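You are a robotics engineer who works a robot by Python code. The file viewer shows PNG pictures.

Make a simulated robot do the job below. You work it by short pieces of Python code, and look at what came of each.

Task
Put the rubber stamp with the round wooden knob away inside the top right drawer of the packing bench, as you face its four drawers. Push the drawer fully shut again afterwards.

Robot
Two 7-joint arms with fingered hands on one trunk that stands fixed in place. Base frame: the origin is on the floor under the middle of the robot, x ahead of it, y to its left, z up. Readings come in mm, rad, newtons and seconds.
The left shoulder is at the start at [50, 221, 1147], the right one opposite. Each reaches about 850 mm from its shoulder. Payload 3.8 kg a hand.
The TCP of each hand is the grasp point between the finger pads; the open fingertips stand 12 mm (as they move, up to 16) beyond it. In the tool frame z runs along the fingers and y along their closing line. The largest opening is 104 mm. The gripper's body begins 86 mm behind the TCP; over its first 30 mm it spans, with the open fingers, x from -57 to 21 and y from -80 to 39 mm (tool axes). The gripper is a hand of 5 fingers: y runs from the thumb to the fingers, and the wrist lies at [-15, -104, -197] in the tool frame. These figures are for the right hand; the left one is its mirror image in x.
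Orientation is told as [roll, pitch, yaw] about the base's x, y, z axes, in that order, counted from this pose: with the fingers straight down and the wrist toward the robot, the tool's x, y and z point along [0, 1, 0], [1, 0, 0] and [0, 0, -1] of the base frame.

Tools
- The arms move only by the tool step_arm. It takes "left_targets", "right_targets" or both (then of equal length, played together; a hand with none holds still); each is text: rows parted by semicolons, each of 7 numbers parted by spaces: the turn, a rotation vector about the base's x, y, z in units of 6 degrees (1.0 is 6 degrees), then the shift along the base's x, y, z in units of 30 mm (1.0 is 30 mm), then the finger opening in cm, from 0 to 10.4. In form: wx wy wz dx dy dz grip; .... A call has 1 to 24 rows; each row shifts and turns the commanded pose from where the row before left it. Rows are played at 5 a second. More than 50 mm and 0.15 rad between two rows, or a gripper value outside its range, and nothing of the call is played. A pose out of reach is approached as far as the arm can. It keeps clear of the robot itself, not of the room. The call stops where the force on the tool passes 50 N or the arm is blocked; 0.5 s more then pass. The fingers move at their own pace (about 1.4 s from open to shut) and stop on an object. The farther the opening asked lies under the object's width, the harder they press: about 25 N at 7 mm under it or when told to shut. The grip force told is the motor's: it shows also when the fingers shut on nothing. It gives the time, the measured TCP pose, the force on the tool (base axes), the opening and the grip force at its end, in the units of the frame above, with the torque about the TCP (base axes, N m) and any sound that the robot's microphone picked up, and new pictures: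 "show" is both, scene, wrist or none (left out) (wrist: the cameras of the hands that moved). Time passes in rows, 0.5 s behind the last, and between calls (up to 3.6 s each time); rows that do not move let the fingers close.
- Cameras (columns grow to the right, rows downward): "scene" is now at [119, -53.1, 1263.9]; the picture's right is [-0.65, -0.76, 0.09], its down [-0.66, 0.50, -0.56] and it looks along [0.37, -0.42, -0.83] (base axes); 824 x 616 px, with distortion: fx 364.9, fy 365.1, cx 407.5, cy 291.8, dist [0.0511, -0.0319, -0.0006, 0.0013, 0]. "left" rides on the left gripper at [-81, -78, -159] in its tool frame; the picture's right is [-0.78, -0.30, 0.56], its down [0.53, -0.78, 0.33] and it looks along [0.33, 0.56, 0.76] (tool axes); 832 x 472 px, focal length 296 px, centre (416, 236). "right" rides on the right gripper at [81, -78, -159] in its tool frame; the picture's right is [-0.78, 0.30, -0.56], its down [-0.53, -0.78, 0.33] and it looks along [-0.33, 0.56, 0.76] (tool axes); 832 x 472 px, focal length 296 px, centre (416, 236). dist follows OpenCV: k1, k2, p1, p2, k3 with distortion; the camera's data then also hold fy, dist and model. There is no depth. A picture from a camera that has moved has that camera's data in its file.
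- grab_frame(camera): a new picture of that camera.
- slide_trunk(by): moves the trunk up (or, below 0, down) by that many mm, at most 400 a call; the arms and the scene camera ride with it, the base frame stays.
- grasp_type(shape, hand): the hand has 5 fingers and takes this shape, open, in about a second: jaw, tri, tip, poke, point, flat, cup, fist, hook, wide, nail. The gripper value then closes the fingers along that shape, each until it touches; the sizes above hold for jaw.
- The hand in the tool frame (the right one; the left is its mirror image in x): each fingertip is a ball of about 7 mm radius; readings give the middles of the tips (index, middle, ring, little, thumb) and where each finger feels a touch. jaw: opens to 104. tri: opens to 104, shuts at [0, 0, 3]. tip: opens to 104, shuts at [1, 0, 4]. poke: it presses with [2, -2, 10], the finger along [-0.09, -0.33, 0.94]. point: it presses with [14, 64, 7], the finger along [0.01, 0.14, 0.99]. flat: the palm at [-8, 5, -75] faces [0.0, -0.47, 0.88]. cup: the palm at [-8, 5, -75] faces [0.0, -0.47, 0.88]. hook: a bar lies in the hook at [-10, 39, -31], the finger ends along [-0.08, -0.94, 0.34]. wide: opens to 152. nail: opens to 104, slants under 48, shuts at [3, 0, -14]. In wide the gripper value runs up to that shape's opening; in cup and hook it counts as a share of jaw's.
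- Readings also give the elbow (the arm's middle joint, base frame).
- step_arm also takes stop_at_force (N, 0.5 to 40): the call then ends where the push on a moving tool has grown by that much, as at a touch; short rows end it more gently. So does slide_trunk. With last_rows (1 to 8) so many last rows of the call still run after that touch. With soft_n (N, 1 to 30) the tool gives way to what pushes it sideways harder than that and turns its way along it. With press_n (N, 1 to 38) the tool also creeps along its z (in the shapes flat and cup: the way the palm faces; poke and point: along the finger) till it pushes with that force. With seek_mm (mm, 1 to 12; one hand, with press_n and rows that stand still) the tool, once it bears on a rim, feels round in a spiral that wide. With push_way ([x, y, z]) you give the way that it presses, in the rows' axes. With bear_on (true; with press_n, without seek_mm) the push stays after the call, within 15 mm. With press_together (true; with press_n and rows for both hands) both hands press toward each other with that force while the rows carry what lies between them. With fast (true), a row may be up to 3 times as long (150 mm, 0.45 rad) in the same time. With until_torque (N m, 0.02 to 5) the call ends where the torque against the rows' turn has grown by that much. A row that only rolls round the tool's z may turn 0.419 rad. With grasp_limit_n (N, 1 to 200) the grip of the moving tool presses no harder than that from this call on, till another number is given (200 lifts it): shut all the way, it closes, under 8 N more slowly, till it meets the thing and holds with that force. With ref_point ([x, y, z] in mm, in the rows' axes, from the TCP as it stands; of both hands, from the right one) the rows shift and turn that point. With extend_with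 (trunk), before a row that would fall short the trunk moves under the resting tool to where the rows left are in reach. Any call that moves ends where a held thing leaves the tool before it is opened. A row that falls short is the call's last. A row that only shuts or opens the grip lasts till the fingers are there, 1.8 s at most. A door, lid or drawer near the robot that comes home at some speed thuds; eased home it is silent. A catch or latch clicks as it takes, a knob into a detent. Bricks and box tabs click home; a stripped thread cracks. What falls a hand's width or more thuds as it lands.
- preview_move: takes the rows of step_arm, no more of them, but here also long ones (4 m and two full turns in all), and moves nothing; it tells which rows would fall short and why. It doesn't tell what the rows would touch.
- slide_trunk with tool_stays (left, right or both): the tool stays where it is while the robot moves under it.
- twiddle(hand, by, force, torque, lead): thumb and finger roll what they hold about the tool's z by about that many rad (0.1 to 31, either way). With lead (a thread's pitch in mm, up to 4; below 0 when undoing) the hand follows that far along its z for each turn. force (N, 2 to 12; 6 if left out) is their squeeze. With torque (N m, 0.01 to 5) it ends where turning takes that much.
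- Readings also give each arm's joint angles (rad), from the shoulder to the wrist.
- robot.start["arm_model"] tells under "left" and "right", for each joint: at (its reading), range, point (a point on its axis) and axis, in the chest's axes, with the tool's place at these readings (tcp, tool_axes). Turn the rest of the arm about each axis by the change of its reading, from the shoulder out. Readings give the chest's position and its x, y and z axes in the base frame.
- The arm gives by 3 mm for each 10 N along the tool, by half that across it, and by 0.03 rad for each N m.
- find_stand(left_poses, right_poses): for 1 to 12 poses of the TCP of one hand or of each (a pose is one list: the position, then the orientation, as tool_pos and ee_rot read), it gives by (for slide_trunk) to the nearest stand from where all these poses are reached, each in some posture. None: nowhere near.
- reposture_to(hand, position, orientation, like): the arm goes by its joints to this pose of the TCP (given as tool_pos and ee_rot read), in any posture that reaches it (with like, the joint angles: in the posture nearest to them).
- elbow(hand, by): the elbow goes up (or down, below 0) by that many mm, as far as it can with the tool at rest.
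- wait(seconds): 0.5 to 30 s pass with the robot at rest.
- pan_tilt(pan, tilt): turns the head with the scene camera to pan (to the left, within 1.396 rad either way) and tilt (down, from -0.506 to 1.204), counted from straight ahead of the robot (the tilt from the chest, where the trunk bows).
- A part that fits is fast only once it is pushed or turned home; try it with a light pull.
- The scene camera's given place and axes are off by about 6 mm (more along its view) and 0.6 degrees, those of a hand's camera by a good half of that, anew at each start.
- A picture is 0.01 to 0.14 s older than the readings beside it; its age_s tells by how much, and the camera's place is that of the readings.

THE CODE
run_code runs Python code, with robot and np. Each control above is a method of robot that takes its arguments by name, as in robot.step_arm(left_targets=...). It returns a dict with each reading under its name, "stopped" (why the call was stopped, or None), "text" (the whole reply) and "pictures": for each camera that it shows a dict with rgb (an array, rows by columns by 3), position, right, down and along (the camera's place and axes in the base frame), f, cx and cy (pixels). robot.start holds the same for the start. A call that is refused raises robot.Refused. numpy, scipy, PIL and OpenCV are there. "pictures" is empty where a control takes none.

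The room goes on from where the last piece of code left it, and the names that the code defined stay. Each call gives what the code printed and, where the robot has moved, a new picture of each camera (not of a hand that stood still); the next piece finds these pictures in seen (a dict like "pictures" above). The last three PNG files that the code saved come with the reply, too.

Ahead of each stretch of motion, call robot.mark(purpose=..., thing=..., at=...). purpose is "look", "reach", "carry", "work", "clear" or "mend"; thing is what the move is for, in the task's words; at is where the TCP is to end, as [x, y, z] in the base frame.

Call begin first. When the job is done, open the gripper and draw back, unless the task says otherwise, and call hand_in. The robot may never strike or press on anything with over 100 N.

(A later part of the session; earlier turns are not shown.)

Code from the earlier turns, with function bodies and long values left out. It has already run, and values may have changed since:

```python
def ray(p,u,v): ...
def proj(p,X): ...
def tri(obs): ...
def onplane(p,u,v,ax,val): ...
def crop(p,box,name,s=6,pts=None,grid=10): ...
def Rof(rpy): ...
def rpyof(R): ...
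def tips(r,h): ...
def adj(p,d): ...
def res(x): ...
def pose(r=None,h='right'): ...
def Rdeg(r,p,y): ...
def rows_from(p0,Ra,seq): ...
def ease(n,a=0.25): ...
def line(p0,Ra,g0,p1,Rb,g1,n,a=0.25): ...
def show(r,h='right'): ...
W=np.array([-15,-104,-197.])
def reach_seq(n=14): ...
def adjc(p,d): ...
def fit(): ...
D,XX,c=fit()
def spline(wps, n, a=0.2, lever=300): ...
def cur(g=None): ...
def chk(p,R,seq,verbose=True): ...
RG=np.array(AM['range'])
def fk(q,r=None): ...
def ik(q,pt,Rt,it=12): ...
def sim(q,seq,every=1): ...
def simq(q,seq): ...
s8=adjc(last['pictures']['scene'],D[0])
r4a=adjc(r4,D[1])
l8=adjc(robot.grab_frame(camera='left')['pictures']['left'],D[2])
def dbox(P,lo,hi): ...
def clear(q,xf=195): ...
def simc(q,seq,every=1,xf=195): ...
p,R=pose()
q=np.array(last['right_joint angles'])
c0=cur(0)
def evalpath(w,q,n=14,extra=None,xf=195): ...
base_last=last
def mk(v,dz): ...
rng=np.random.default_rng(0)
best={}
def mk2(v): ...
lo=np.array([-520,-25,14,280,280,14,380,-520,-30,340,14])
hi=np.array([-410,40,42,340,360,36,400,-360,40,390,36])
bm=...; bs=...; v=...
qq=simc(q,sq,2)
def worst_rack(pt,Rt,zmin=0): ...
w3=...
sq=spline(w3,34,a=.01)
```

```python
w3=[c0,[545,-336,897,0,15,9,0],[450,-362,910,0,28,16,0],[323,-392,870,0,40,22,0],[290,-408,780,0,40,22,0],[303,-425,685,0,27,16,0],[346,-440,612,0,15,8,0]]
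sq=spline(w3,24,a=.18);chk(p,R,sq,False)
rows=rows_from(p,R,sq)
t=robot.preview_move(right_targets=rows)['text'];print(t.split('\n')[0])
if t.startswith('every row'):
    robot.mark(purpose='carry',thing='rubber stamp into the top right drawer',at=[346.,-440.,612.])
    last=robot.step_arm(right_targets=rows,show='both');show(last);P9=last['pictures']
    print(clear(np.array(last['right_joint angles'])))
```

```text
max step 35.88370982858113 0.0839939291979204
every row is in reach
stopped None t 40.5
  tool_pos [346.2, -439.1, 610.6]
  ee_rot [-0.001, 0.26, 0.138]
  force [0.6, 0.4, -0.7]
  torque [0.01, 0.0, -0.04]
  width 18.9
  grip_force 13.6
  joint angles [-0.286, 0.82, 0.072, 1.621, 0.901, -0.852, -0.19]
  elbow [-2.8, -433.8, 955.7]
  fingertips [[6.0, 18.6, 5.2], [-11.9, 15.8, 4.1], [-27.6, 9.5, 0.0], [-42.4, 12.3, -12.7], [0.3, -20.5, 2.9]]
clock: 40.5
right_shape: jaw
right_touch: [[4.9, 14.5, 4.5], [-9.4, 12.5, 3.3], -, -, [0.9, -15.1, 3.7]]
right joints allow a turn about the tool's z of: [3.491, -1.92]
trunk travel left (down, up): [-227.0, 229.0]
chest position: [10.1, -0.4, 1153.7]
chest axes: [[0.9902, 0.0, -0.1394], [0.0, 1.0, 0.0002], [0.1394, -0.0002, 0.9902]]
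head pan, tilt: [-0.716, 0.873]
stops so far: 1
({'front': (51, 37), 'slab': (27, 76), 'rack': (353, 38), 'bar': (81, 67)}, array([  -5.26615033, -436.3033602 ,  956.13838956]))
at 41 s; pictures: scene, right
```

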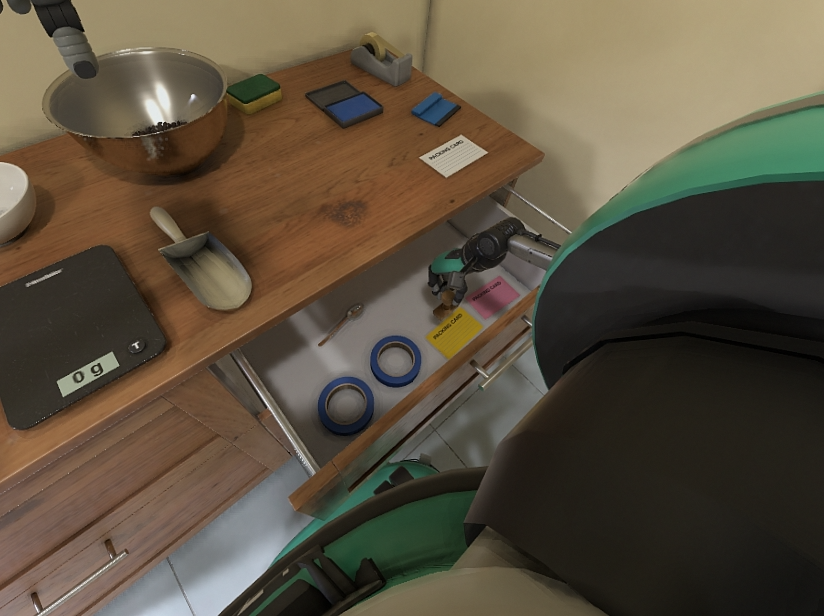

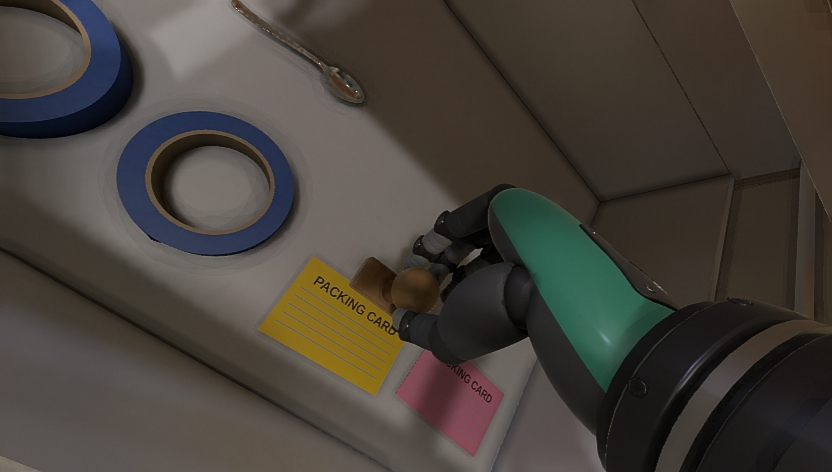

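```python
r9=P9['right'];r9a=adjc(r9,D[1]);s9=adjc(P9['scene'],D[0])
print('yBL',tri([(r9a,313,255.5),(s8,425.5,336.7),(l8,785,333.5)]),tri([(r9a,313,255.5),(s8,425.5,336.7)]))
print('yFR',tri([(r9a,377,394.5),(s8,483,326)]),'pinkFL',tri([(r9a,396,395),(s8,485,319)]),'spoon',tri([(r9a,234,3),(s8,319,345),(r4a,180,289)]))
print('card len',[np.linalg.norm(onplane(r9a,258,329,2,z)-onplane(r9a,377,394.5,2,z)).round(1) for z in(490,500,510)])
crop(r9,(330,200,490,380),'a.png',5,pts=[(370,257.5),(346,286),(413.5,294)])
crop(P9['scene'],(410,200,570,340),'b.png',6)
p,R=pose();q=np.array(last['right_joint angles'])
for xe,yw in[(386,8),(396,8),(400,0),(396,20)]:
    print(xe,yw);_=simc(q,line(p,R,0,np.array([xe,-442,552.]),Rdeg(0,13.8,yw),0,4,.01),3)
```

```text
yBL (array([ 342.1, -386.3,  497.8]), [2.1, 2.2, 1.9]) (array([ 340. , -384.3,  503.8]), [1.6, 1.6])
yFR (array([ 275.2, -518.7,  493.9]), [1.0, 1.0]) pinkFL (array([ 284.6, -535.1,  497.6]), [0.9, 0.9]) spoon (array([ 478.4, -184.1,  493.7]), [0.5, 0.9, 1.3])
card len [np.float64(130.2), np.float64(125.8), np.float64(121.3)]
386 8
0 [ 356. -440.  596.] [-0. 15.  8.] [-0.21  0.8   0.02  1.54  0.89 -0.83 -0.22] elb [   8. -430.  946.] 0.0 {'front': (54, 28), 'slab': (24, 64), 'rack': (363, 53), 'bar': (82, 57)}
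3 [ 386. -442.  552.] [-0. 14.  8.] [ 0.    0.71 -0.11  1.28  0.91 -0.76 -0.35] elb [  48. -409.  923.] 0.0 {'front': (74, 4), 'slab': (19, 36), 'rack': (390, 99), 'bar': (95, 33)}
396 8
0 [ 359. -440.  596.] [-0. 15.  8.] [-0.2   0.79  0.01  1.54  0.89 -0.83 -0.22] elb [  10. -430.  946.] 0.0 {'front': (56, 28), 'slab': (22, 61), 'rack': (366, 55), 'bar': (85, 58)}
3 [ 396. -442.  552.] [-0. 14.  8.] [ 0.05  0.7  -0.12  1.24  0.9  -0.77 -0.36] elb [  58. -407.  921.] 0.0 {'front': (84, 6), 'slab': (10, 26), 'rack': (400, 108), 'bar': (105, 37)}
400 0
0 [ 360. -440.  596.] [-0. 15.  6.] [-0.2   0.78  0.02  1.54  0.87 -0.84 -0.18] elb [   9. -428.  944.] 0.0 {'front': (57, 28), 'slab': (21, 61), 'rack': (366, 55), 'bar': (85, 57)}
3 [ 400. -442.  552.] [ 0. 14.  0.] [ 0.04  0.67 -0.09  1.26  0.79 -0.78 -0.17] elb [  56. -400.  915.] 0.0 {'front': (85, 4), 'slab': (9, 25), 'rack': (402, 110), 'bar': (106, 35)}
396 20
0 [ 359. -440.  596.] [-0. 15. 11.] [-0.19  0.81 -0.    1.53  0.94 -0.83 -0.28] elb [  12. -433.  948.] 0.0 {'front': (57, 30), 'slab': (21, 60), 'rack': (367, 56), 'bar': (86, 59)}
3 [ 396. -442.  552.] [ 0. 14. 20.] [ 0.09  0.73 -0.17  1.19  1.06 -0.79 -0.65] elb [  68. -412.  926.] 0.0 {'front': (88, 12), 'slab': (7, 21), 'rack': (405, 114), 'bar': (108, 42)}
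at 41 s; pictures: a.png, b.png
```

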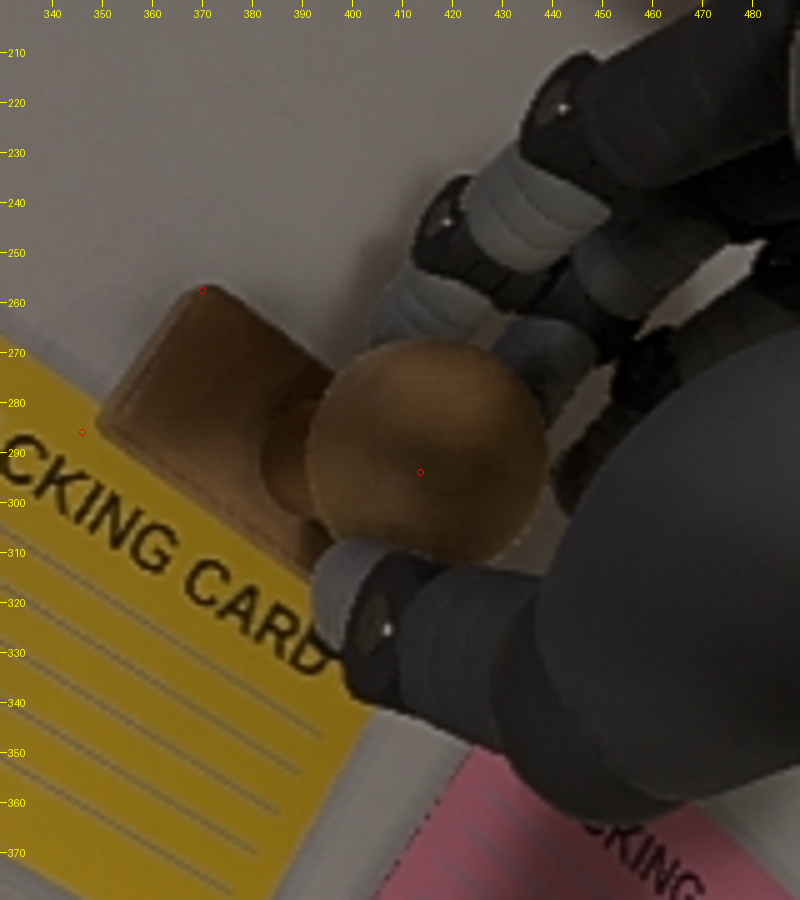

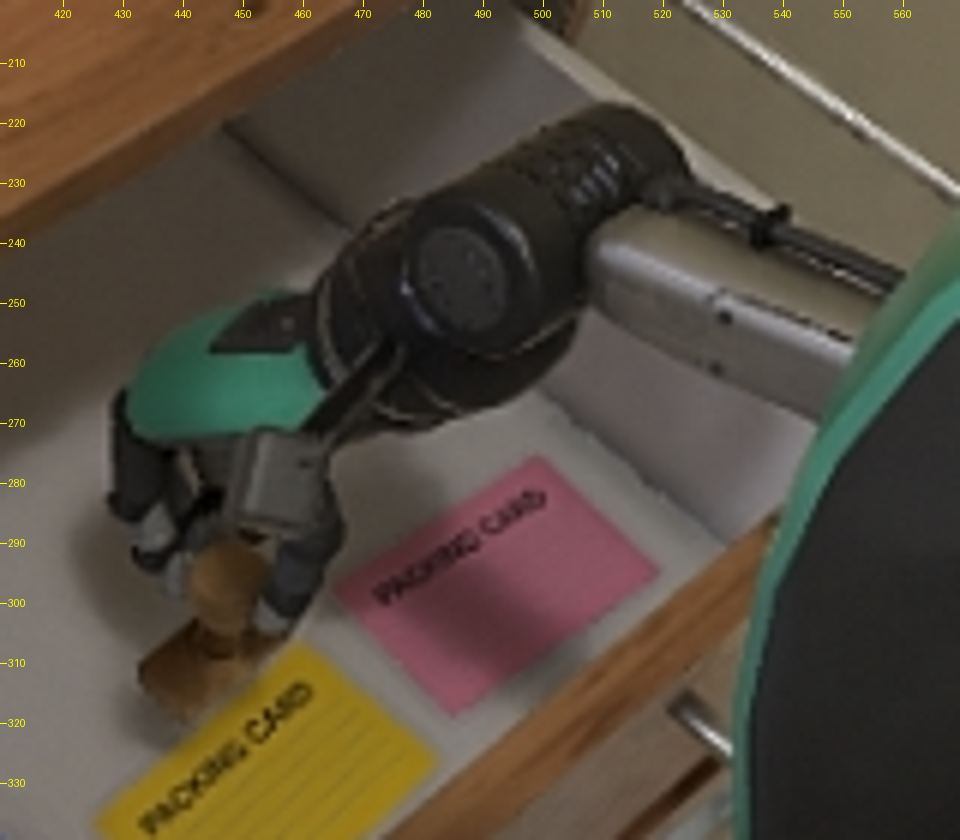

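```python
Rp=Rdeg(0,13.8,16)
sq=[(np.array([362,-441,594.]),Rdeg(0,14.5,11),0),(np.array([378,-444,579.]),Rdeg(0,14,14),0),(np.array([388,-445,568.]),Rp,0)]+[(np.array([390,-445,z]),Rp,0) for z in(561.,557,554,551,548,545,542)]
_=simc(q,sq,3)
robot.mark(purpose='carry',thing='rubber stamp onto the floor of the top right drawer',at=[390.,-445.,552.])
last=robot.step_arm(right_targets=rows_from(p,R,sq),stop_at_force=2.5,show='both');show(last);P10=last['pictures']
print(clear(np.array(last['right_joint angles'])))
crop(P10['right'],(300,200,490,380),'a.png',5,pts=[(370,257.5),(346,286),(413.5,294)])
```

```text
0 [ 362. -441.  594.] [-0. 15. 11.] [-0.17  0.81 -0.01  1.51  0.94 -0.83 -0.3 ] elb [  16. -432.  947.] 0.0 {'front': (60, 29), 'slab': (18, 57), 'rack': (370, 59), 'bar': (88, 59)}
3 [ 390. -445.  561.] [ 0. 14. 16.] [ 0.03  0.75 -0.13  1.26  1.02 -0.79 -0.53] elb [  55. -417.  930.] 0.0 {'front': (82, 14), 'slab': (8, 29), 'rack': (397, 101), 'bar': (105, 44)}
6 [ 390 -445  551] [ 0. 14. 16.] [ 0.05  0.73 -0.15  1.22  1.03 -0.77 -0.56] elb [  60. -413.  926.] 0.0 {'front': (82, 7), 'slab': (13, 29), 'rack': (397, 107), 'bar': (104, 38)}
9 [ 390 -445  542] [ 0. 14. 16.] [ 0.07  0.71 -0.16  1.18  1.03 -0.76 -0.59] elb [  64. -408.  923.] 0.0 {'front': (82, 2), 'slab': (19, 29), 'rack': (397, 113), 'bar': (103, 33)}
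stopped stopped in row 9 (right hand): the force on the tool changed by as much as was asked; the commanded pose now lies on the row's line, as far along as the tool got t 44.7
  tool_pos [389.2, -446.5, 551.9]
  ee_rot [-0.002, 0.239, 0.277]
  force [0.1, -1.1, -0.3]
  torque [-0.01, 0.01, 0.03]
  width 19.4
  grip_force 13.8
  joint angles [0.045, 0.728, -0.131, 1.225, 1.019, -0.777, -0.56]
  elbow [57.5, -414.5, 926.0]
  fingertips [[5.3, 16.8, 4.0], [-11.3, 16.0, 3.5], [-27.6, 9.5, 0.0], [-42.4, 12.3, -12.7], [-0.6, -19.6, 2.9]]
clock: 44.7
right_shape: jaw
right_touch: [[5.4, 12.5, 3.3], [-9.7, 11.6, 2.0], -, -, [0.1, -15.1, 3.3]]
right joints allow a turn about the tool's z of: [2.443, -0.873]
trunk travel left (down, up): [-227.0, 230.0]
chest position: [10.1, -0.3, 1153.7]
chest axes: [[0.9903, 0.0001, -0.1393], [-0.0001, 1.0, 0.0001], [0.1393, -0.0001, 0.9903]]
head pan, tilt: [-0.716, 0.873]
stops so far: 1
stopped in row 9 (right hand): the force on the tool changed by as much as was asked; the commanded pose now lies on the row's line, as far along as the tool got
({'front': (80, 8), 'slab': (14, 30), 'rack': (395, 105), 'bar': (102, 38)}, array([  57.88827277, -412.6725799 ,  926.04626936]))
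at 45 s; pictures: scene, right, a.png
```

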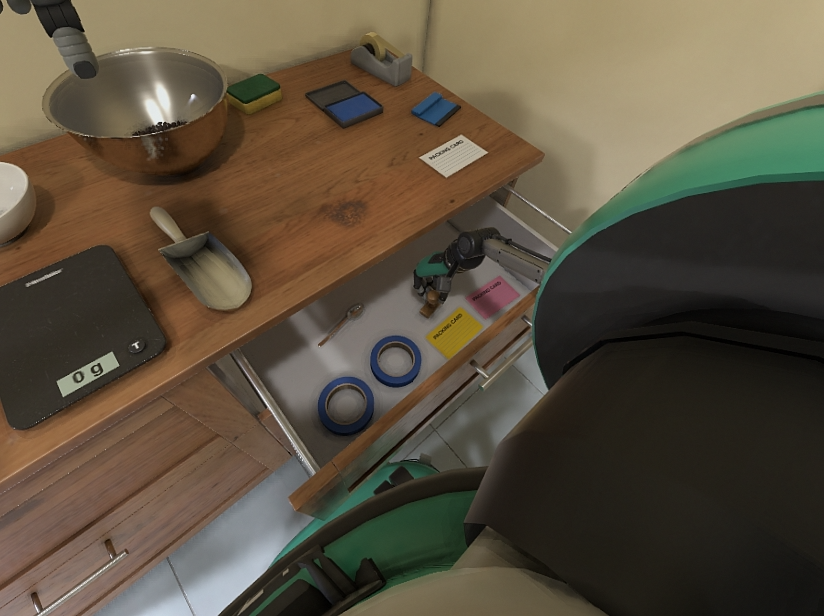

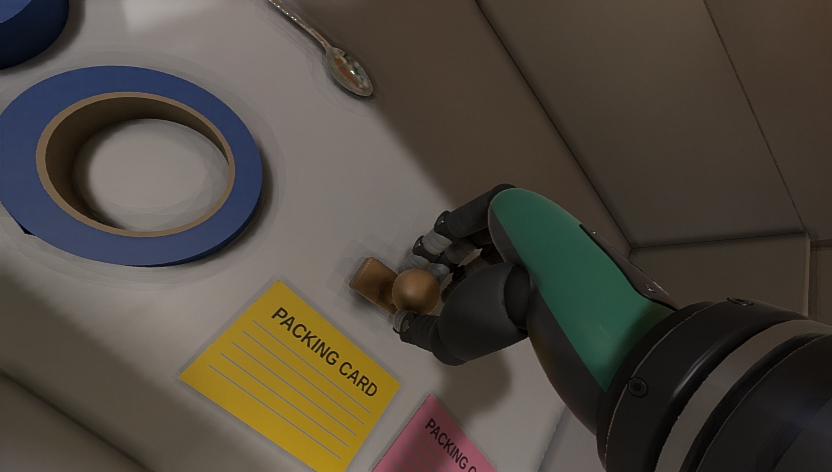

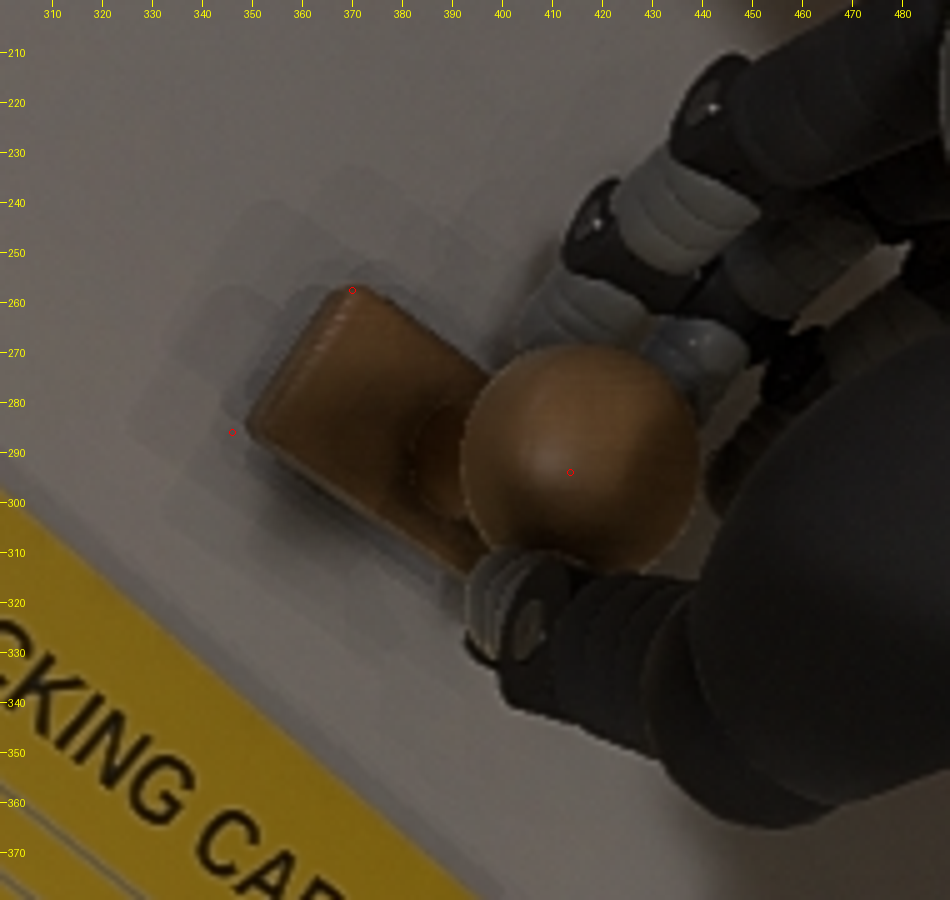

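```python
p,R=pose();q=np.array(last['right_joint angles']);c0=cur(54)
def mk3(v,end):
    x2,y2,p2,w2,x3,y3,p3,w3_,x4,y4,z4,p4,w4,x5,y5,z5,p5,w5=v
    e=list(end)
    return [c0,[383,-445,590,0,14,15,54],[x2,y2,675,0,p2,w2,40],[x3,y3,785,0,p3,w3_,20],[x4,y4,z4,0,p4,w4,0],[x5,y5,z5,0,p5,w5,0],[e[0]+8,e[1],795,0,e[4],e[5],0],e]
lo=np.array([280,-470,5,-30, 270,-470,-10,-30, 230,-470,820,-45,-30, 160,-470,815,-60,-20.]);hi=np.array([340,-330,35,40, 340,-300,42,40, 380,-300,900,20,40, 300,-300,870,-15,40.])
def score(v,end):
    w=mk3(v,end);sq=spline(w,30,a=.01);qq=q;E=0;m=dict(fH=999,fA=999,sH=999,rA=999,bH=999);lim=9;dq=0;ey=-999
    for i,(pt,Rt,g) in enumerate(sq):
        qn,e=ik(qq,pt,Rt,4);dq=max(dq,np.abs(qn-qq).max());qq=qn;E=max(E,e);c,el=clear(qq)
        if pt[2]>620:
            m['fH']=min(m['fH'],c['front'][0]);m['fA']=min(m['fA'],c['front'][1]);m['sH']=min(m['sH'],c['slab'][0]);m['rA']=min(m['rA'],min(c['rack']))
        lim=min(lim,(qq-RG[:,0]).min(),(RG[:,1]-qq).min());ey=max(ey,el[1])
    A=np.array(w,float);L=np.sqrt((np.diff(A[:,:3],axis=0)**2).sum(1)+(300*np.radians(np.diff(A[:,3:6],axis=0)))**2@np.ones(3)).sum()
    a=np.array([m['fH'],m['fA'],m['sH']+12,m['rA']-15,lim*250,(-150-ey)+20],float)
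    return -5*np.log(np.exp(-a/5).sum())-500*E-0.03*L-40*max(0,dq-.3),m,lim,L,qq,dq
res3={}
for nm,end in[('bar',[108,-355,718,0,-45,8,0]),('face',[150,-215,708,0,-50,28,0])]:
    v=np.array([305,-420,22,10, 295,-390,25,5, 300,-380,850,-10,5, 220,-370,835,-40,10.]);bs=-1e9
    for it in range(500):
        u=np.clip(v+(hi-lo)*rng.normal(size=18)*0.15*(rng.random(18)<.25)*(it>0),lo,hi)
        s=score(u,end)
        if s[0]>bs:bs=s[0];v=u;bm=s
    res3[nm]=(v,end);print(nm,bm);print(np.round(mk3(v,end)))
```

```text
bar (np.float64(-25.86671886375106), {'fH': 17, 'fA': 44, 'sH': 13, 'rA': 23, 'bH': 999}, np.float64(0.02655081847336227), np.float64(934.7130311414334), array([-0.91305364, -0.29253234,  0.82173635,  1.79798727,  2.33389089,
       -1.25868909, -2.16630922]), np.float64(0.2903286263258663))
[[ 389. -446.  552.   -0.   14.   16.   54.]
 [ 383. -445.  590.    0.   14.   15.   54.]
 [ 320. -330.  675.    0.    5.  -15.   40.]
 [ 321. -353.  785.    0.    2.  -12.   20.]
 [ 291. -408.  820.    0.   -2.   -2.    0.]
 [ 247. -354.  826.    0.  -28.   24.    0.]
 [ 116. -355.  795.    0.  -45.    8.    0.]
 [ 108. -355.  718.    0.  -45.    8.    0.]]
face (np.float64(-34.73359003155569), {'fH': 6, 'fA': 56, 'sH': -1, 'rA': 17, 'bH': 999}, np.float64(0.041351127193071935), np.float64(1028.1229358211983), array([-0.92036687, -0.28956408,  0.54042118,  1.86748706,  2.15180966,
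       -1.33403306, -2.28342442]), np.float64(0.32569830043129167))
[[ 389. -446.  552.   -0.   14.   16.   54.]
 [ 383. -445.  590.    0.   14.   15.   54.]
 [ 327. -394.  675.    0.   25.   -8.   40.]
 [ 336. -378.  785.    0.   31.    5.   20.]
 [ 380. -362.  862.    0.   12.   17.    0.]
 [ 300. -337.  827.    0.  -19.   16.    0.]
 [ 158. -215.  795.    0.  -50.   28.    0.]
 [ 150. -215.  708.    0.  -50.   28.    0.]]
at 45 s; pictures: none, as the robot has not moved
```

```python
def swivel(q,dz):
    a0,R0_,pts,_=fk(q);zt=pts[3][2]+dz
    for _ in range(200):
        a,b,pts,axs=fk(q)
        J=np.vstack([np.cross(axs,a-pts).T/300,axs.T]);n=np.linalg.svd(J)[2][-1]
        g=(fk(q+1e-3*n)[2][3][2]-pts[3][2])/1e-3
        if abs(zt-pts[3][2])<1 or abs(g)<5:break
        q=q+n*np.clip((zt-pts[3][2])/g,-.03,.03);q,_=ik(q,a0,R0_,2)
    return q
wo=[c0,[383,-445,590,0,14,15,54],[335,-436,632,0,18,12,45],[303,-422,690,0,27,14,30],[293,-405,780,0,34,14,10],[300,-395,835,0,30,12,0]]
sqo=spline(wo,14,a=.25);qo=simc(q,sqo,2);print([worst_rack(a,b) for a,b,_ in sqo])
for dz in(-120,-160):
    q2=swivel(qo,dz);print('elbow',dz,q2.round(2),clear(q2))
    wc=[wo[-1],[300,-395,842,0,0,10,0],[245,-385,836,0,-28,10,0],[150,-365,818,0,-42,9,0],[112,-356,780,0,-45,8,0],[108,-355,718,0,-45,8,0]]
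    sqc=spline(wc,22,a=.2);qc=simc(q2,sqc,2)
```

```text
0 [ 389. -446.  562.] [-0. 14. 16.] [ 0.02  0.74 -0.12  1.27  1.02 -0.79 -0.53] elb [  53. -417.  929.] 0.0 {'front': (80, 14), 'slab': (9, 30), 'rack': (395, 100), 'bar': (103, 44)}
2 [ 377. -444.  600.] [ 0. 14. 14.] [-0.11  0.82 -0.04  1.47  0.99 -0.85 -0.38] elb [  30. -434.  948.] 0.0 {'front': (76, 39), 'slab': (2, 42), 'rack': (385, 71), 'bar': (100, 68)}
4 [ 332. -435.  636.] [-0. 18. 12.] [-0.34  0.91  0.09  1.72  0.95 -0.93 -0.18] elb [  -7. -453.  977.] 0.0 {'front': (56, 63), 'slab': (19, 83), 'rack': (356, 30), 'bar': (85, 93)}
6 [ 306. -425.  678.] [ 0. 25. 14.] [-0.44  1.    0.18  1.87  0.97 -1.1  -0.08] elb [ -11. -469. 1003.] 0.0 {'front': (47, 104), 'slab': (23, 108), 'rack': (358, 21), 'bar': (69, 132)}
8 [ 296. -414.  730.] [ 0. 31. 14.] [-0.48  1.07  0.27  2.    1.03 -1.3   0.01] elb [  -4. -482. 1024.] 0.0 {'front': (42, 152), 'slab': (24, 140), 'rack': (363, 26), 'bar': (62, 179)}
10 [ 293. -404.  787.] [-0. 34. 14.] [-0.5   1.11  0.41  2.11  1.11 -1.47  0.07] elb [   0. -489. 1038.] 0.0 {'front': (48, 198), 'slab': (33, 186), 'rack': (363, 30), 'bar': (78, 223)}
12 [ 298. -396.  827.] [-0. 31. 12.] [-0.52  1.08  0.54  2.19  1.15 -1.55  0.1 ] elb [  -6. -486. 1034.] 0.0 {'front': (76, 223), 'slab': (48, 226), 'rack': (368, 23), 'bar': (108, 238)}
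13 [ 300. -395.  835.] [ 0. 30. 12.] [-0.52  1.07  0.57  2.21  1.15 -1.56  0.11] elb [  -8. -485. 1033.] 0.0 {'front': (83, 227), 'slab': (51, 235), 'rack': (370, 21), 'bar': (114, 239)}
[98, 87, 70, 46, 29, 21, 18, 18, 21, 24, 25, 24, 21, 20]
elbow -120 [-0.11  0.58  0.48  2.21  0.77 -1.98 -0.18] ({'front': (83, 139), 'slab': (51, 231), 'rack': (370, 81), 'bar': (114, 135)}, array([  16.0214821 , -392.88438122,  912.66180649]))
0 [ 300. -395.  836.] [-0. 28. 12.] [-0.13  0.57  0.5   2.22  0.77 -1.96 -0.19] elb [  12. -390.  911.] 0.0 {'front': (83, 141), 'slab': (52, 235), 'rack': (368, 79), 'bar': (114, 136)}
2 [ 300. -395.  838.] [ 0. 22. 11.] [-0.19  0.49  0.6   2.29  0.79 -1.87 -0.24] elb [  -9. -374.  904.] 0.0 {'front': (81, 152), 'slab': (58, 249), 'rack': (341, 77), 'bar': (112, 141)}
4 [ 300. -395.  841.] [ 0. 11. 10.] [-0.28  0.35  0.72  2.37  0.83 -1.72 -0.34] elb [ -39. -340.  895.] 0.0 {'front': (77, 169), 'slab': (68, 266), 'rack': (299, 91), 'bar': (108, 154)}
6 [ 300. -395.  842.] [ 0. -0. 10.] [-0.35  0.19  0.83  2.42  0.91 -1.55 -0.49] elb [ -65. -298.  890.] 0.0 {'front': (72, 178), 'slab': (78, 278), 'rack': (259, 122), 'bar': (103, 169)}
8 [ 288. -393.  841.] [  0. -12.  10.] [-0.43  0.    0.93  2.44  1.07 -1.38 -0.7 ] elb [ -92. -246.  893.] 0.0 {'front': (59, 187), 'slab': (95, 294), 'rack': (212, 152), 'bar': (90, 185)}
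10 [ 263. -388.  838.] [  0. -22.  10.] [-0.51 -0.19  1.03  2.43  1.33 -1.27 -0.99] elb [-114. -190.  906.] 0.0 {'front': (40, 188), 'slab': (122, 321), 'rack': (159, 144), 'bar': (70, 191)}
12 [ 231. -382.  834.] [  0. -31.  10.] [-0.56 -0.34  1.11  2.37  1.59 -1.27 -1.26] elb [-122. -148.  922.] 0.0 {'front': (29, 190), 'slab': (154, 353), 'rack': (112, 116), 'bar': (53, 184)}
14 [ 183. -372.  827.] [  0. -38.   9.] [-0.71 -0.4   1.12  2.29  1.9  -1.27 -1.54] elb [-151. -132.  954.] 0.05 {'front': (37, 213), 'slab': (198, 397), 'rack': (64, 70), 'bar': (45, 194)}
16 [ 135. -362.  810.] [  0. -43.   9.] [-0.92 -0.4   0.99  2.15  2.2  -1.25 -1.83] elb [-186. -130.  999.] 0.04 {'front': (54, 244), 'slab': (245, 443), 'rack': (37, 44), 'bar': (40, 215)}
18 [ 110. -356.  764.] [  0. -45.   8.] [-0.92 -0.4   0.93  1.96  2.27 -1.3  -2.02] elb [-185. -130.  997.] 0.0 {'front': (59, 260), 'slab': (271, 443), 'rack': (45, 51), 'bar': (26, 222)}
20 [ 108. -355.  727.] [  0. -45.   8.] [-0.86 -0.36  0.91  1.83  2.25 -1.32 -2.09] elb [-177. -140.  981.] 0.0 {'front': (59, 258), 'slab': (273, 443), 'rack': (45, 52), 'bar': (16, 216)}
21 [ 108. -355.  718.] [  0. -45.   8.] [-0.84 -0.35  0.91  1.8   2.25 -1.32 -2.11] elb [-175. -143.  976.] 0.0 {'front': (59, 258), 'slab': (273, 443), 'rack': (45, 52), 'bar': (16, 215)}
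elbow -160 [-0.04  0.47  0.5   2.21  0.66 -2.01 -0.28] ({'front': (88, 119), 'slab': (45, 228), 'rack': (374, 109), 'bar': (119, 115)}, array([  28.99421585, -365.82868004,  893.79381627]))
0 [ 300. -395.  836.] [-0. 28. 12.] [-0.08  0.49  0.51  2.22  0.69 -2.01 -0.26] elb [  21. -371.  897.] 0.01 {'front': (83, 127), 'slab': (52, 232), 'rack': (368, 99), 'bar': (114, 121)}
2 [ 300. -395.  838.] [ 0. 22. 11.] [-0.14  0.42  0.6   2.29  0.72 -1.93 -0.3 ] elb [   2. -355.  891.] 0.0 {'front': (81, 137), 'slab': (58, 247), 'rack': (341, 99), 'bar': (112, 127)}
4 [ 300. -395.  841.] [ 0. 11. 10.] [-0.22  0.29  0.73  2.37  0.77 -1.77 -0.4 ] elb [ -26. -322.  883.] 0.0 {'front': (77, 156), 'slab': (68, 266), 'rack': (299, 113), 'bar': (108, 139)}
6 [ 300. -395.  842.] [ 0. -0. 10.] [-0.29  0.13  0.84  2.42  0.87 -1.61 -0.54] elb [ -51. -282.  879.] 0.0 {'front': (72, 169), 'slab': (78, 278), 'rack': (259, 140), 'bar': (103, 154)}
8 [ 288. -393.  841.] [  0. -12.  10.] [-0.36 -0.05  0.95  2.44  1.04 -1.45 -0.74] elb [ -76. -231.  883.] 0.0 {'front': (59, 181), 'slab': (95, 294), 'rack': (212, 165), 'bar': (90, 175)}
10 [ 263. -388.  838.] [  0. -22.  10.] [-0.43 -0.23  1.06  2.43  1.3  -1.34 -1.01] elb [ -96. -179.  897.] 0.0 {'front': (40, 187), 'slab': (122, 321), 'rack': (159, 150), 'bar': (70, 186)}
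12 [ 231. -382.  834.] [  0. -31.  10.] [-0.48 -0.37  1.15  2.37  1.55 -1.33 -1.26] elb [-105. -139.  913.] 0.0 {'front': (29, 190), 'slab': (154, 353), 'rack': (112, 117), 'bar': (53, 184)}
14 [ 183. -372.  827.] [  0. -38.   9.] [-0.68 -0.4   1.13  2.29  1.89 -1.29 -1.53] elb [-147. -132.  949.] 0.06 {'front': (37, 213), 'slab': (197, 397), 'rack': (64, 71), 'bar': (47, 194)}
16 [ 135. -362.  810.] [  0. -43.   9.] [-0.92 -0.4   1.    2.15  2.19 -1.25 -1.83] elb [-185. -130.  998.] 0.04 {'front': (54, 244), 'slab': (244, 443), 'rack': (37, 43), 'bar': (40, 215)}
18 [ 110. -356.  764.] [  0. -45.   8.] [-0.92 -0.4   0.93  1.96  2.27 -1.3  -2.02] elb [-185. -130.  997.] 0.0 {'front': (59, 260), 'slab': (271, 443), 'rack': (45, 51), 'bar': (26, 222)}
20 [ 108. -355.  727.] [  0. -45.   8.] [-0.86 -0.36  0.91  1.83  2.25 -1.32 -2.09] elb [-177. -140.  980.] 0.0 {'front': (59, 258), 'slab': (273, 443), 'rack': (45, 52), 'bar': (16, 216)}
21 [ 108. -355.  718.] [  0. -45.   8.] [-0.84 -0.35  0.91  1.8   2.24 -1.32 -2.11] elb [-175. -143.  976.] 0.0 {'front': (59, 258), 'slab': (273, 443), 'rack': (45, 52), 'bar': (16, 215)}
at 45 s; pictures: none, as the robot has not moved
```

```python
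wo=[cur(58),[381,-445,589,0,14,15,58],[335,-436,630,0,18,14,48],[303,-422,690,0,28,17,32],[292,-405,780,0,37,19,12],[304,-398,835,0,34,18,0]]
sqo=spline(wo,17,a=.25);chk(p,R,sqo,False);qo=simc(q,sqo,2);print([worst_rack(a,b) for a,b,_ in sqo])
rows=rows_from(p,R,[(p,R,58)]+sqo)
t=robot.preview_move(right_targets=rows)['text'];print(t.split('\n')[0])
if t.startswith('every row'):
    robot.mark(purpose='clear',thing='rubber stamp',at=[304.,-398.,835.])
    last=robot.step_arm(right_targets=rows,show='both');show(last);P11=last['pictures']
    print(clear(np.array(last['right_joint angles'])))
    crop(P11['scene'],(360,240,540,380),'a.png',6)
```

```text
max step 26.050331237849306 0.05914861404989449
0 [ 389. -446.  559.] [-0. 14. 16.] [ 0.03  0.74 -0.12  1.26  1.02 -0.79 -0.54] elb [  54. -416.  928.] 0.0 {'front': (80, 12), 'slab': (11, 31), 'rack': (395, 101), 'bar': (103, 42)}
2 [ 381. -445.  589.] [ 0. 14. 15.] [-0.07  0.8  -0.07  1.41  1.   -0.83 -0.43] elb [  36. -429.  942.] 0.0 {'front': (76, 31), 'slab': (4, 38), 'rack': (388, 79), 'bar': (101, 61)}
4 [ 345. -438.  621.] [ 0. 17. 14.] [-0.27  0.88  0.04  1.63  0.97 -0.89 -0.27] elb [   3. -447.  967.] 0.0 {'front': (56, 51), 'slab': (18, 70), 'rack': (363, 41), 'bar': (82, 81)}
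6 [ 319. -431.  653.] [ 0. 22. 15.] [-0.39  0.95  0.12  1.78  0.97 -1.   -0.17] elb [  -9. -461.  990.] 0.0 {'front': (57, 81), 'slab': (23, 93), 'rack': (356, 25), 'bar': (85, 109)}
8 [ 303. -422.  689.] [-0. 28. 17.] [-0.43  1.03  0.17  1.9   1.   -1.16 -0.1 ] elb [  -5. -474. 1010.] 0.0 {'front': (46, 115), 'slab': (20, 110), 'rack': (366, 26), 'bar': (67, 144)}
10 [ 296. -414.  730.] [-0. 33. 18.] [-0.43  1.11  0.21  1.98  1.05 -1.32 -0.04] elb [   7. -485. 1028.] 0.0 {'front': (42, 154), 'slab': (21, 135), 'rack': (364, 36), 'bar': (62, 182)}
12 [ 292. -406.  776.] [ 0. 37. 19.] [-0.43  1.16  0.29  2.07  1.12 -1.47  0.01] elb [  15. -493. 1042.] 0.0 {'front': (44, 192), 'slab': (27, 171), 'rack': (363, 45), 'bar': (73, 218)}
14 [ 298. -400.  816.] [ 0. 36. 19.] [-0.44  1.16  0.41  2.13  1.17 -1.56  0.03] elb [  14. -494. 1045.] 0.0 {'front': (72, 220), 'slab': (36, 209), 'rack': (369, 44), 'bar': (103, 240)}
16 [ 304. -398.  835.] [ 0. 34. 18.] [-0.43  1.15  0.46  2.15  1.2  -1.59  0.04] elb [  14. -493. 1044.] 0.0 {'front': (88, 230), 'slab': (44, 227), 'rack': (375, 44), 'bar': (120, 242)}
[99, 90, 78, 60, 41, 29, 24, 22, 22, 24, 29, 34, 37, 38, 40, 41, 41]
every row is in reach
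stopped None t 50.0
  tool_pos [305.6, -398.4, 835.4]
  ee_rot [0.007, 0.599, 0.318]
  force [0.8, 0.4, 0.0]
  torque [0.0, -0.01, 0.03]
  width 0.0
  grip_force 11.0
  joint angles [-0.403, 1.148, 0.445, 2.145, 1.197, -1.606, 0.038]
  elbow [17.7, -492.9, 1040.0]
  fingertips [[6.1, 3.9, 5.2], [-11.0, 4.6, 4.1], [-27.6, 3.3, 1.1], [-42.2, 5.5, -11.8], [0.4, -6.9, 3.5]]
clock: 50.0
right_shape: jaw
right joints allow a turn about the tool's z of: [1.222, -1.571]
trunk travel left (down, up): [-227.0, 230.0]
chest position: [10.0, -0.4, 1153.7]
chest axes: [[0.9903, 0.0, -0.1392], [0.0, 1.0, 0.0001], [0.1392, -0.0001, 0.9903]]
head pan, tilt: [-0.716, 0.873]
stops so far: 1
({'front': (90, 229), 'slab': (44, 228), 'rack': (376, 46), 'bar': (121, 240)}, array([  16.38994323, -492.90462367, 1041.9101728 ]))
at 50 s; pictures: scene, right, a.png
```

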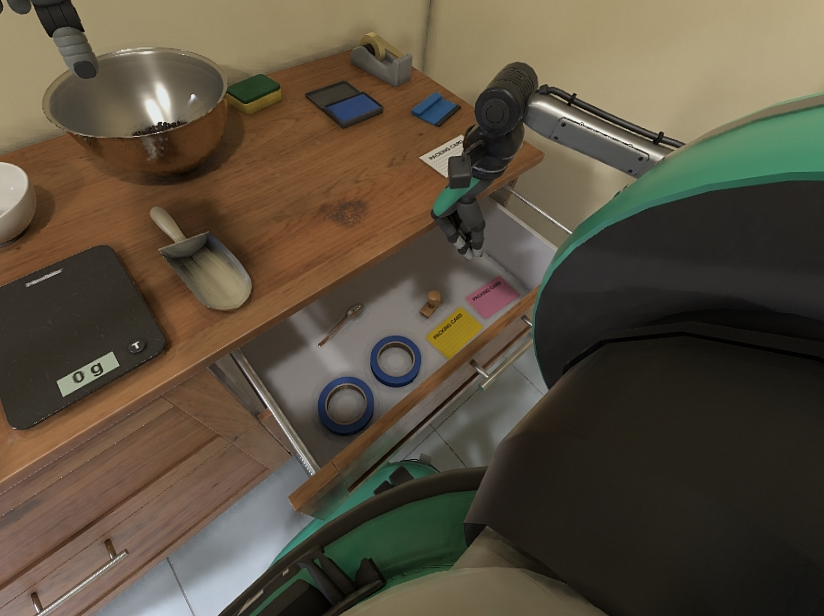

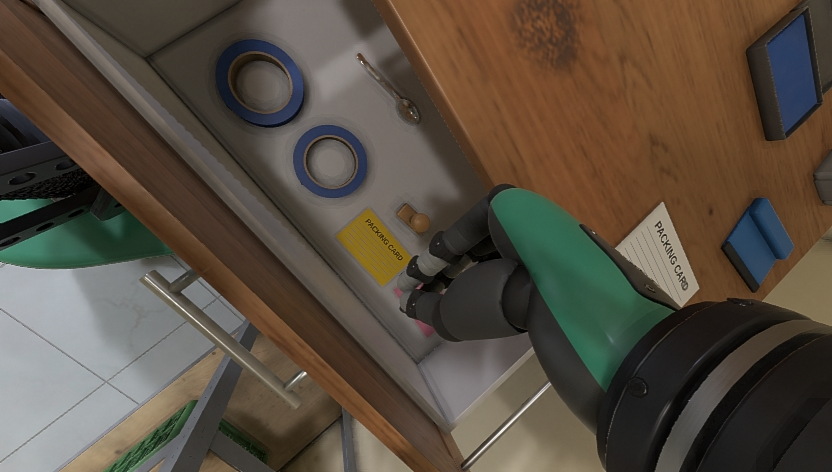

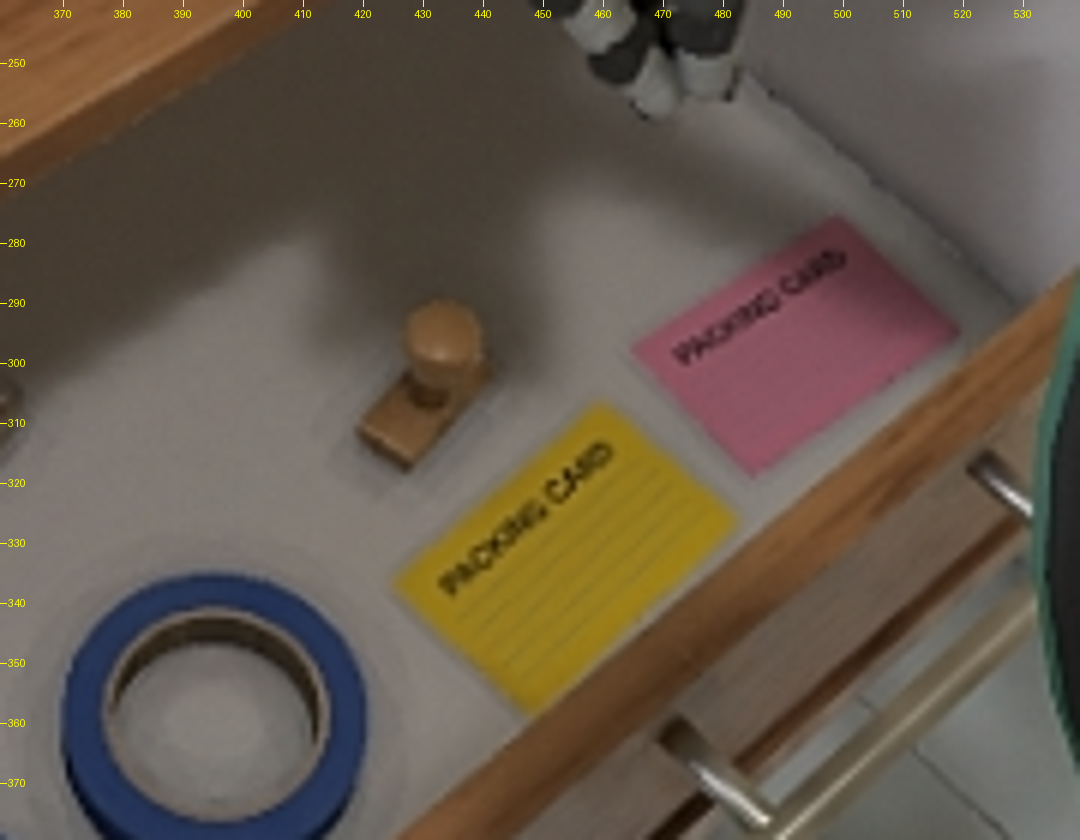

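```python
r11=P11['right'];p,R=pose();q=np.array(last['right_joint angles'])
crop(r11,(380,170,540,350),'a.png',5)
def toolpt(u,v,x):
    o,d=ray(r11,u,v);o=R.T@(o-p);d=R.T@d;return (o+d*(x-o[0])/d[0]).round(1)
print('DIP',toolpt(412,268,13),'PIP',toolpt(434,243,14),'MCP',toolpt(503,198,16))
print('bar ends',tri([(adjc(r11,D[1]),146,276),(adjc(P11['scene'],D[0]),481.5,387.5)]),onplane(adjc(r11,D[1]),146,276,2,745),onplane(adjc(r11,D[1]),297,405,2,745))
for dz in(-90,-115):
    q2=swivel(q,dz);print('elbow',dz,q2.round(2),clear(q2))
    wc=[cur(0),[312,-402,845,0,2,14,0],[262,-400,840,0,-28,11,0],[160,-378,822,0,-43,8,0],[113,-360,785,0,-46,6,0],[108,-357,720,0,-46,5,0]]
    sqc=spline(wc,24,a=.2);chk(p,R,sqc,False);qc=simc(q2,sqc,2)
```

```text
DIP [ 13.    6.5 -14.2] PIP [ 14.   17.9 -32.8] MCP [ 16.   21.6 -85.8]
bar ends (array([ 155.8, -288. ,  744.5]), [1.8, 1.8]) [ 157.5 -286.8  745. ] [ 158.  -453.2  745. ]
elbow -90 [-0.13  0.8   0.38  2.14  0.93 -1.91 -0.13] ({'front': (90, 160), 'slab': (44, 226), 'rack': (376, 63), 'bar': (121, 162)}, array([  23.21511328, -438.01642301,  952.1114282 ]))
max step 31.16797717644631 0.09994279701106273
0 [ 306. -399.  836.] [ 0. 33. 18.] [-0.14  0.78  0.41  2.15  0.93 -1.89 -0.14] elb [  20. -436.  950.] 0.0 {'front': (90, 161), 'slab': (43, 228), 'rack': (377, 61), 'bar': (121, 162)}
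2 [ 309. -400.  839.] [ 0. 27. 17.] [-0.21  0.72  0.51  2.2   0.93 -1.82 -0.18] elb [   2. -425.  942.] 0.0 {'front': (90, 166), 'slab': (46, 239), 'rack': (370, 51), 'bar': (122, 163)}
4 [ 311. -401.  843.] [ 0. 16. 16.] [-0.3   0.59  0.65  2.27  0.94 -1.7  -0.27] elb [ -28. -398.  927.] 0.0 {'front': (89, 178), 'slab': (56, 254), 'rack': (332, 46), 'bar': (120, 168)}
6 [ 312. -402.  845.] [ 0.  5. 14.] [-0.37  0.43  0.76  2.33  0.98 -1.56 -0.39] elb [ -57. -361.  913.] 0.0 {'front': (85, 183), 'slab': (66, 266), 'rack': (291, 65), 'bar': (116, 176)}
8 [ 308. -402.  845.] [ 0. -6. 13.] [-0.43  0.25  0.86  2.37  1.06 -1.4  -0.55] elb [ -85. -314.  905.] 0.0 {'front': (76, 187), 'slab': (78, 277), 'rack': (249, 99), 'bar': (108, 186)}
10 [ 290. -401.  843.] [ -0. -17.  12.] [-0.5   0.04  0.95  2.38  1.25 -1.26 -0.8 ] elb [-111. -257.  905.] 0.0 {'front': (59, 188), 'slab': (97, 296), 'rack': (197, 131), 'bar': (91, 191)}
12 [ 265. -400.  840.] [  0. -27.  11.] [-0.55 -0.14  1.03  2.36  1.48 -1.2  -1.06] elb [-125. -207.  913.] 0.0 {'front': (41, 181), 'slab': (123, 322), 'rack': (148, 125), 'bar': (71, 185)}
14 [ 229. -395.  836.] [  0. -35.  10.] [-0.59 -0.3   1.11  2.31  1.71 -1.23 -1.32] elb [-132. -161.  926.] 0.0 {'front': (28, 188), 'slab': (158, 358), 'rack': (99, 100), 'bar': (53, 179)}
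16 [ 179. -383.  827.] [ -0. -41.   9.] [-0.68 -0.4   1.15  2.23  1.96 -1.29 -1.57] elb [-147. -132.  949.] 0.03 {'front': (39, 216), 'slab': (205, 405), 'rack': (51, 57), 'bar': (43, 194)}
18 [ 129. -367.  806.] [  0. -45.   7.] [-0.9  -0.4   1.01  2.11  2.23 -1.27 -1.87] elb [-183. -130.  995.] 0.05 {'front': (55, 248), 'slab': (250, 443), 'rack': (32, 39), 'bar': (40, 217)}
20 [ 110. -358.  764.] [  0. -46.   6.] [-0.94 -0.4   0.91  1.96  2.31 -1.27 -2.05] elb [-187. -129. 1001.] 0.0 {'front': (59, 262), 'slab': (273, 443), 'rack': (50, 57), 'bar': (26, 224)}
22 [ 108. -357.  729.] [ -0. -46.   5.] [-0.88 -0.38  0.89  1.84  2.3  -1.28 -2.12] elb [-179. -135.  985.] 0.0 {'front': (61, 261), 'slab': (275, 443), 'rack': (54, 61), 'bar': (16, 219)}
23 [ 108. -357.  720.] [ -0. -46.   5.] [-0.86 -0.37  0.89  1.8   2.29 -1.29 -2.14] elb [-176. -138.  980.] 0.0 {'front': (61, 261), 'slab': (276, 443), 'rack': (54, 61), 'bar': (16, 218)}
elbow -115 [-0.07  0.68  0.39  2.14  0.83 -2.   -0.21] ({'front': (90, 139), 'slab': (44, 223), 'rack': (376, 81), 'bar': (121, 140)}, array([  31.08138637, -413.62068286,  927.37807119]))
max step 31.16797717644631 0.09994279701106273
0 [ 306. -399.  836.] [ 0. 33. 18.] [-0.08  0.67  0.42  2.15  0.83 -1.98 -0.22] elb [  28. -412.  926.] 0.0 {'front': (90, 139), 'slab': (43, 225), 'rack': (377, 80), 'bar': (121, 140)}
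2 [ 309. -400.  839.] [ 0. 27. 17.] [-0.13  0.61  0.51  2.2   0.84 -1.91 -0.26] elb [  13. -401.  919.] 0.0 {'front': (90, 146), 'slab': (46, 237), 'rack': (370, 73), 'bar': (122, 142)}
4 [ 311. -401.  843.] [ 0. 16. 16.] [-0.21  0.49  0.65  2.27  0.87 -1.79 -0.33] elb [ -14. -376.  907.] 0.0 {'front': (89, 158), 'slab': (56, 253), 'rack': (332, 72), 'bar': (120, 147)}
6 [ 312. -402.  845.] [ 0.  5. 14.] [-0.28  0.35  0.77  2.33  0.92 -1.64 -0.45] elb [ -41. -340.  896.] 0.0 {'front': (85, 170), 'slab': (66, 266), 'rack': (291, 91), 'bar': (116, 156)}
8 [ 308. -402.  845.] [ 0. -6. 13.] [-0.35  0.18  0.87  2.37  1.02 -1.49 -0.6 ] elb [ -67. -294.  889.] 0.0 {'front': (76, 177), 'slab': (78, 277), 'rack': (249, 121), 'bar': (108, 170)}
10 [ 290. -401.  843.] [ -0. -17.  12.] [-0.42 -0.02  0.98  2.38  1.2  -1.35 -0.83] elb [ -91. -240.  891.] 0.0 {'front': (59, 183), 'slab': (97, 296), 'rack': (197, 146), 'bar': (91, 182)}
12 [ 265. -400.  840.] [  0. -27.  11.] [-0.46 -0.19  1.07  2.36  1.43 -1.29 -1.08] elb [-104. -193.  900.] 0.0 {'front': (41, 181), 'slab': (123, 322), 'rack': (148, 133), 'bar': (71, 183)}
14 [ 229. -395.  836.] [  0. -35.  10.] [-0.5  -0.34  1.16  2.31  1.66 -1.31 -1.31] elb [-112. -151.  914.] 0.0 {'front': (28, 188), 'slab': (158, 358), 'rack': (99, 103), 'bar': (53, 179)}
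16 [ 179. -383.  827.] [ -0. -41.   9.] [-0.63 -0.4   1.19  2.23  1.93 -1.33 -1.56] elb [-138. -132.  940.] 0.06 {'front': (39, 215), 'slab': (203, 404), 'rack': (51, 57), 'bar': (46, 194)}
18 [ 129. -367.  806.] [  0. -45.   7.] [-0.89 -0.4   1.02  2.11  2.22 -1.28 -1.86] elb [-182. -130.  992.] 0.06 {'front': (55, 247), 'slab': (249, 443), 'rack': (31, 38), 'bar': (40, 216)}
20 [ 110. -358.  764.] [  0. -46.   6.] [-0.94 -0.4   0.91  1.96  2.31 -1.27 -2.05] elb [-187. -129. 1001.] 0.0 {'front': (59, 262), 'slab': (273, 443), 'rack': (50, 57), 'bar': (26, 223)}
22 [ 108. -357.  729.] [ -0. -46.   5.] [-0.87 -0.38  0.89  1.84  2.3  -1.28 -2.12] elb [-178. -135.  985.] 0.0 {'front': (61, 261), 'slab': (275, 443), 'rack': (54, 61), 'bar': (16, 219)}
23 [ 108. -357.  720.] [ -0. -46.   5.] [-0.86 -0.37  0.89  1.8   2.29 -1.29 -2.14] elb [-176. -138.  980.] 0.0 {'front': (61, 261), 'slab': (276, 443), 'rack': (54, 61), 'bar': (16, 218)}
at 50 s; pictures: a.png
```

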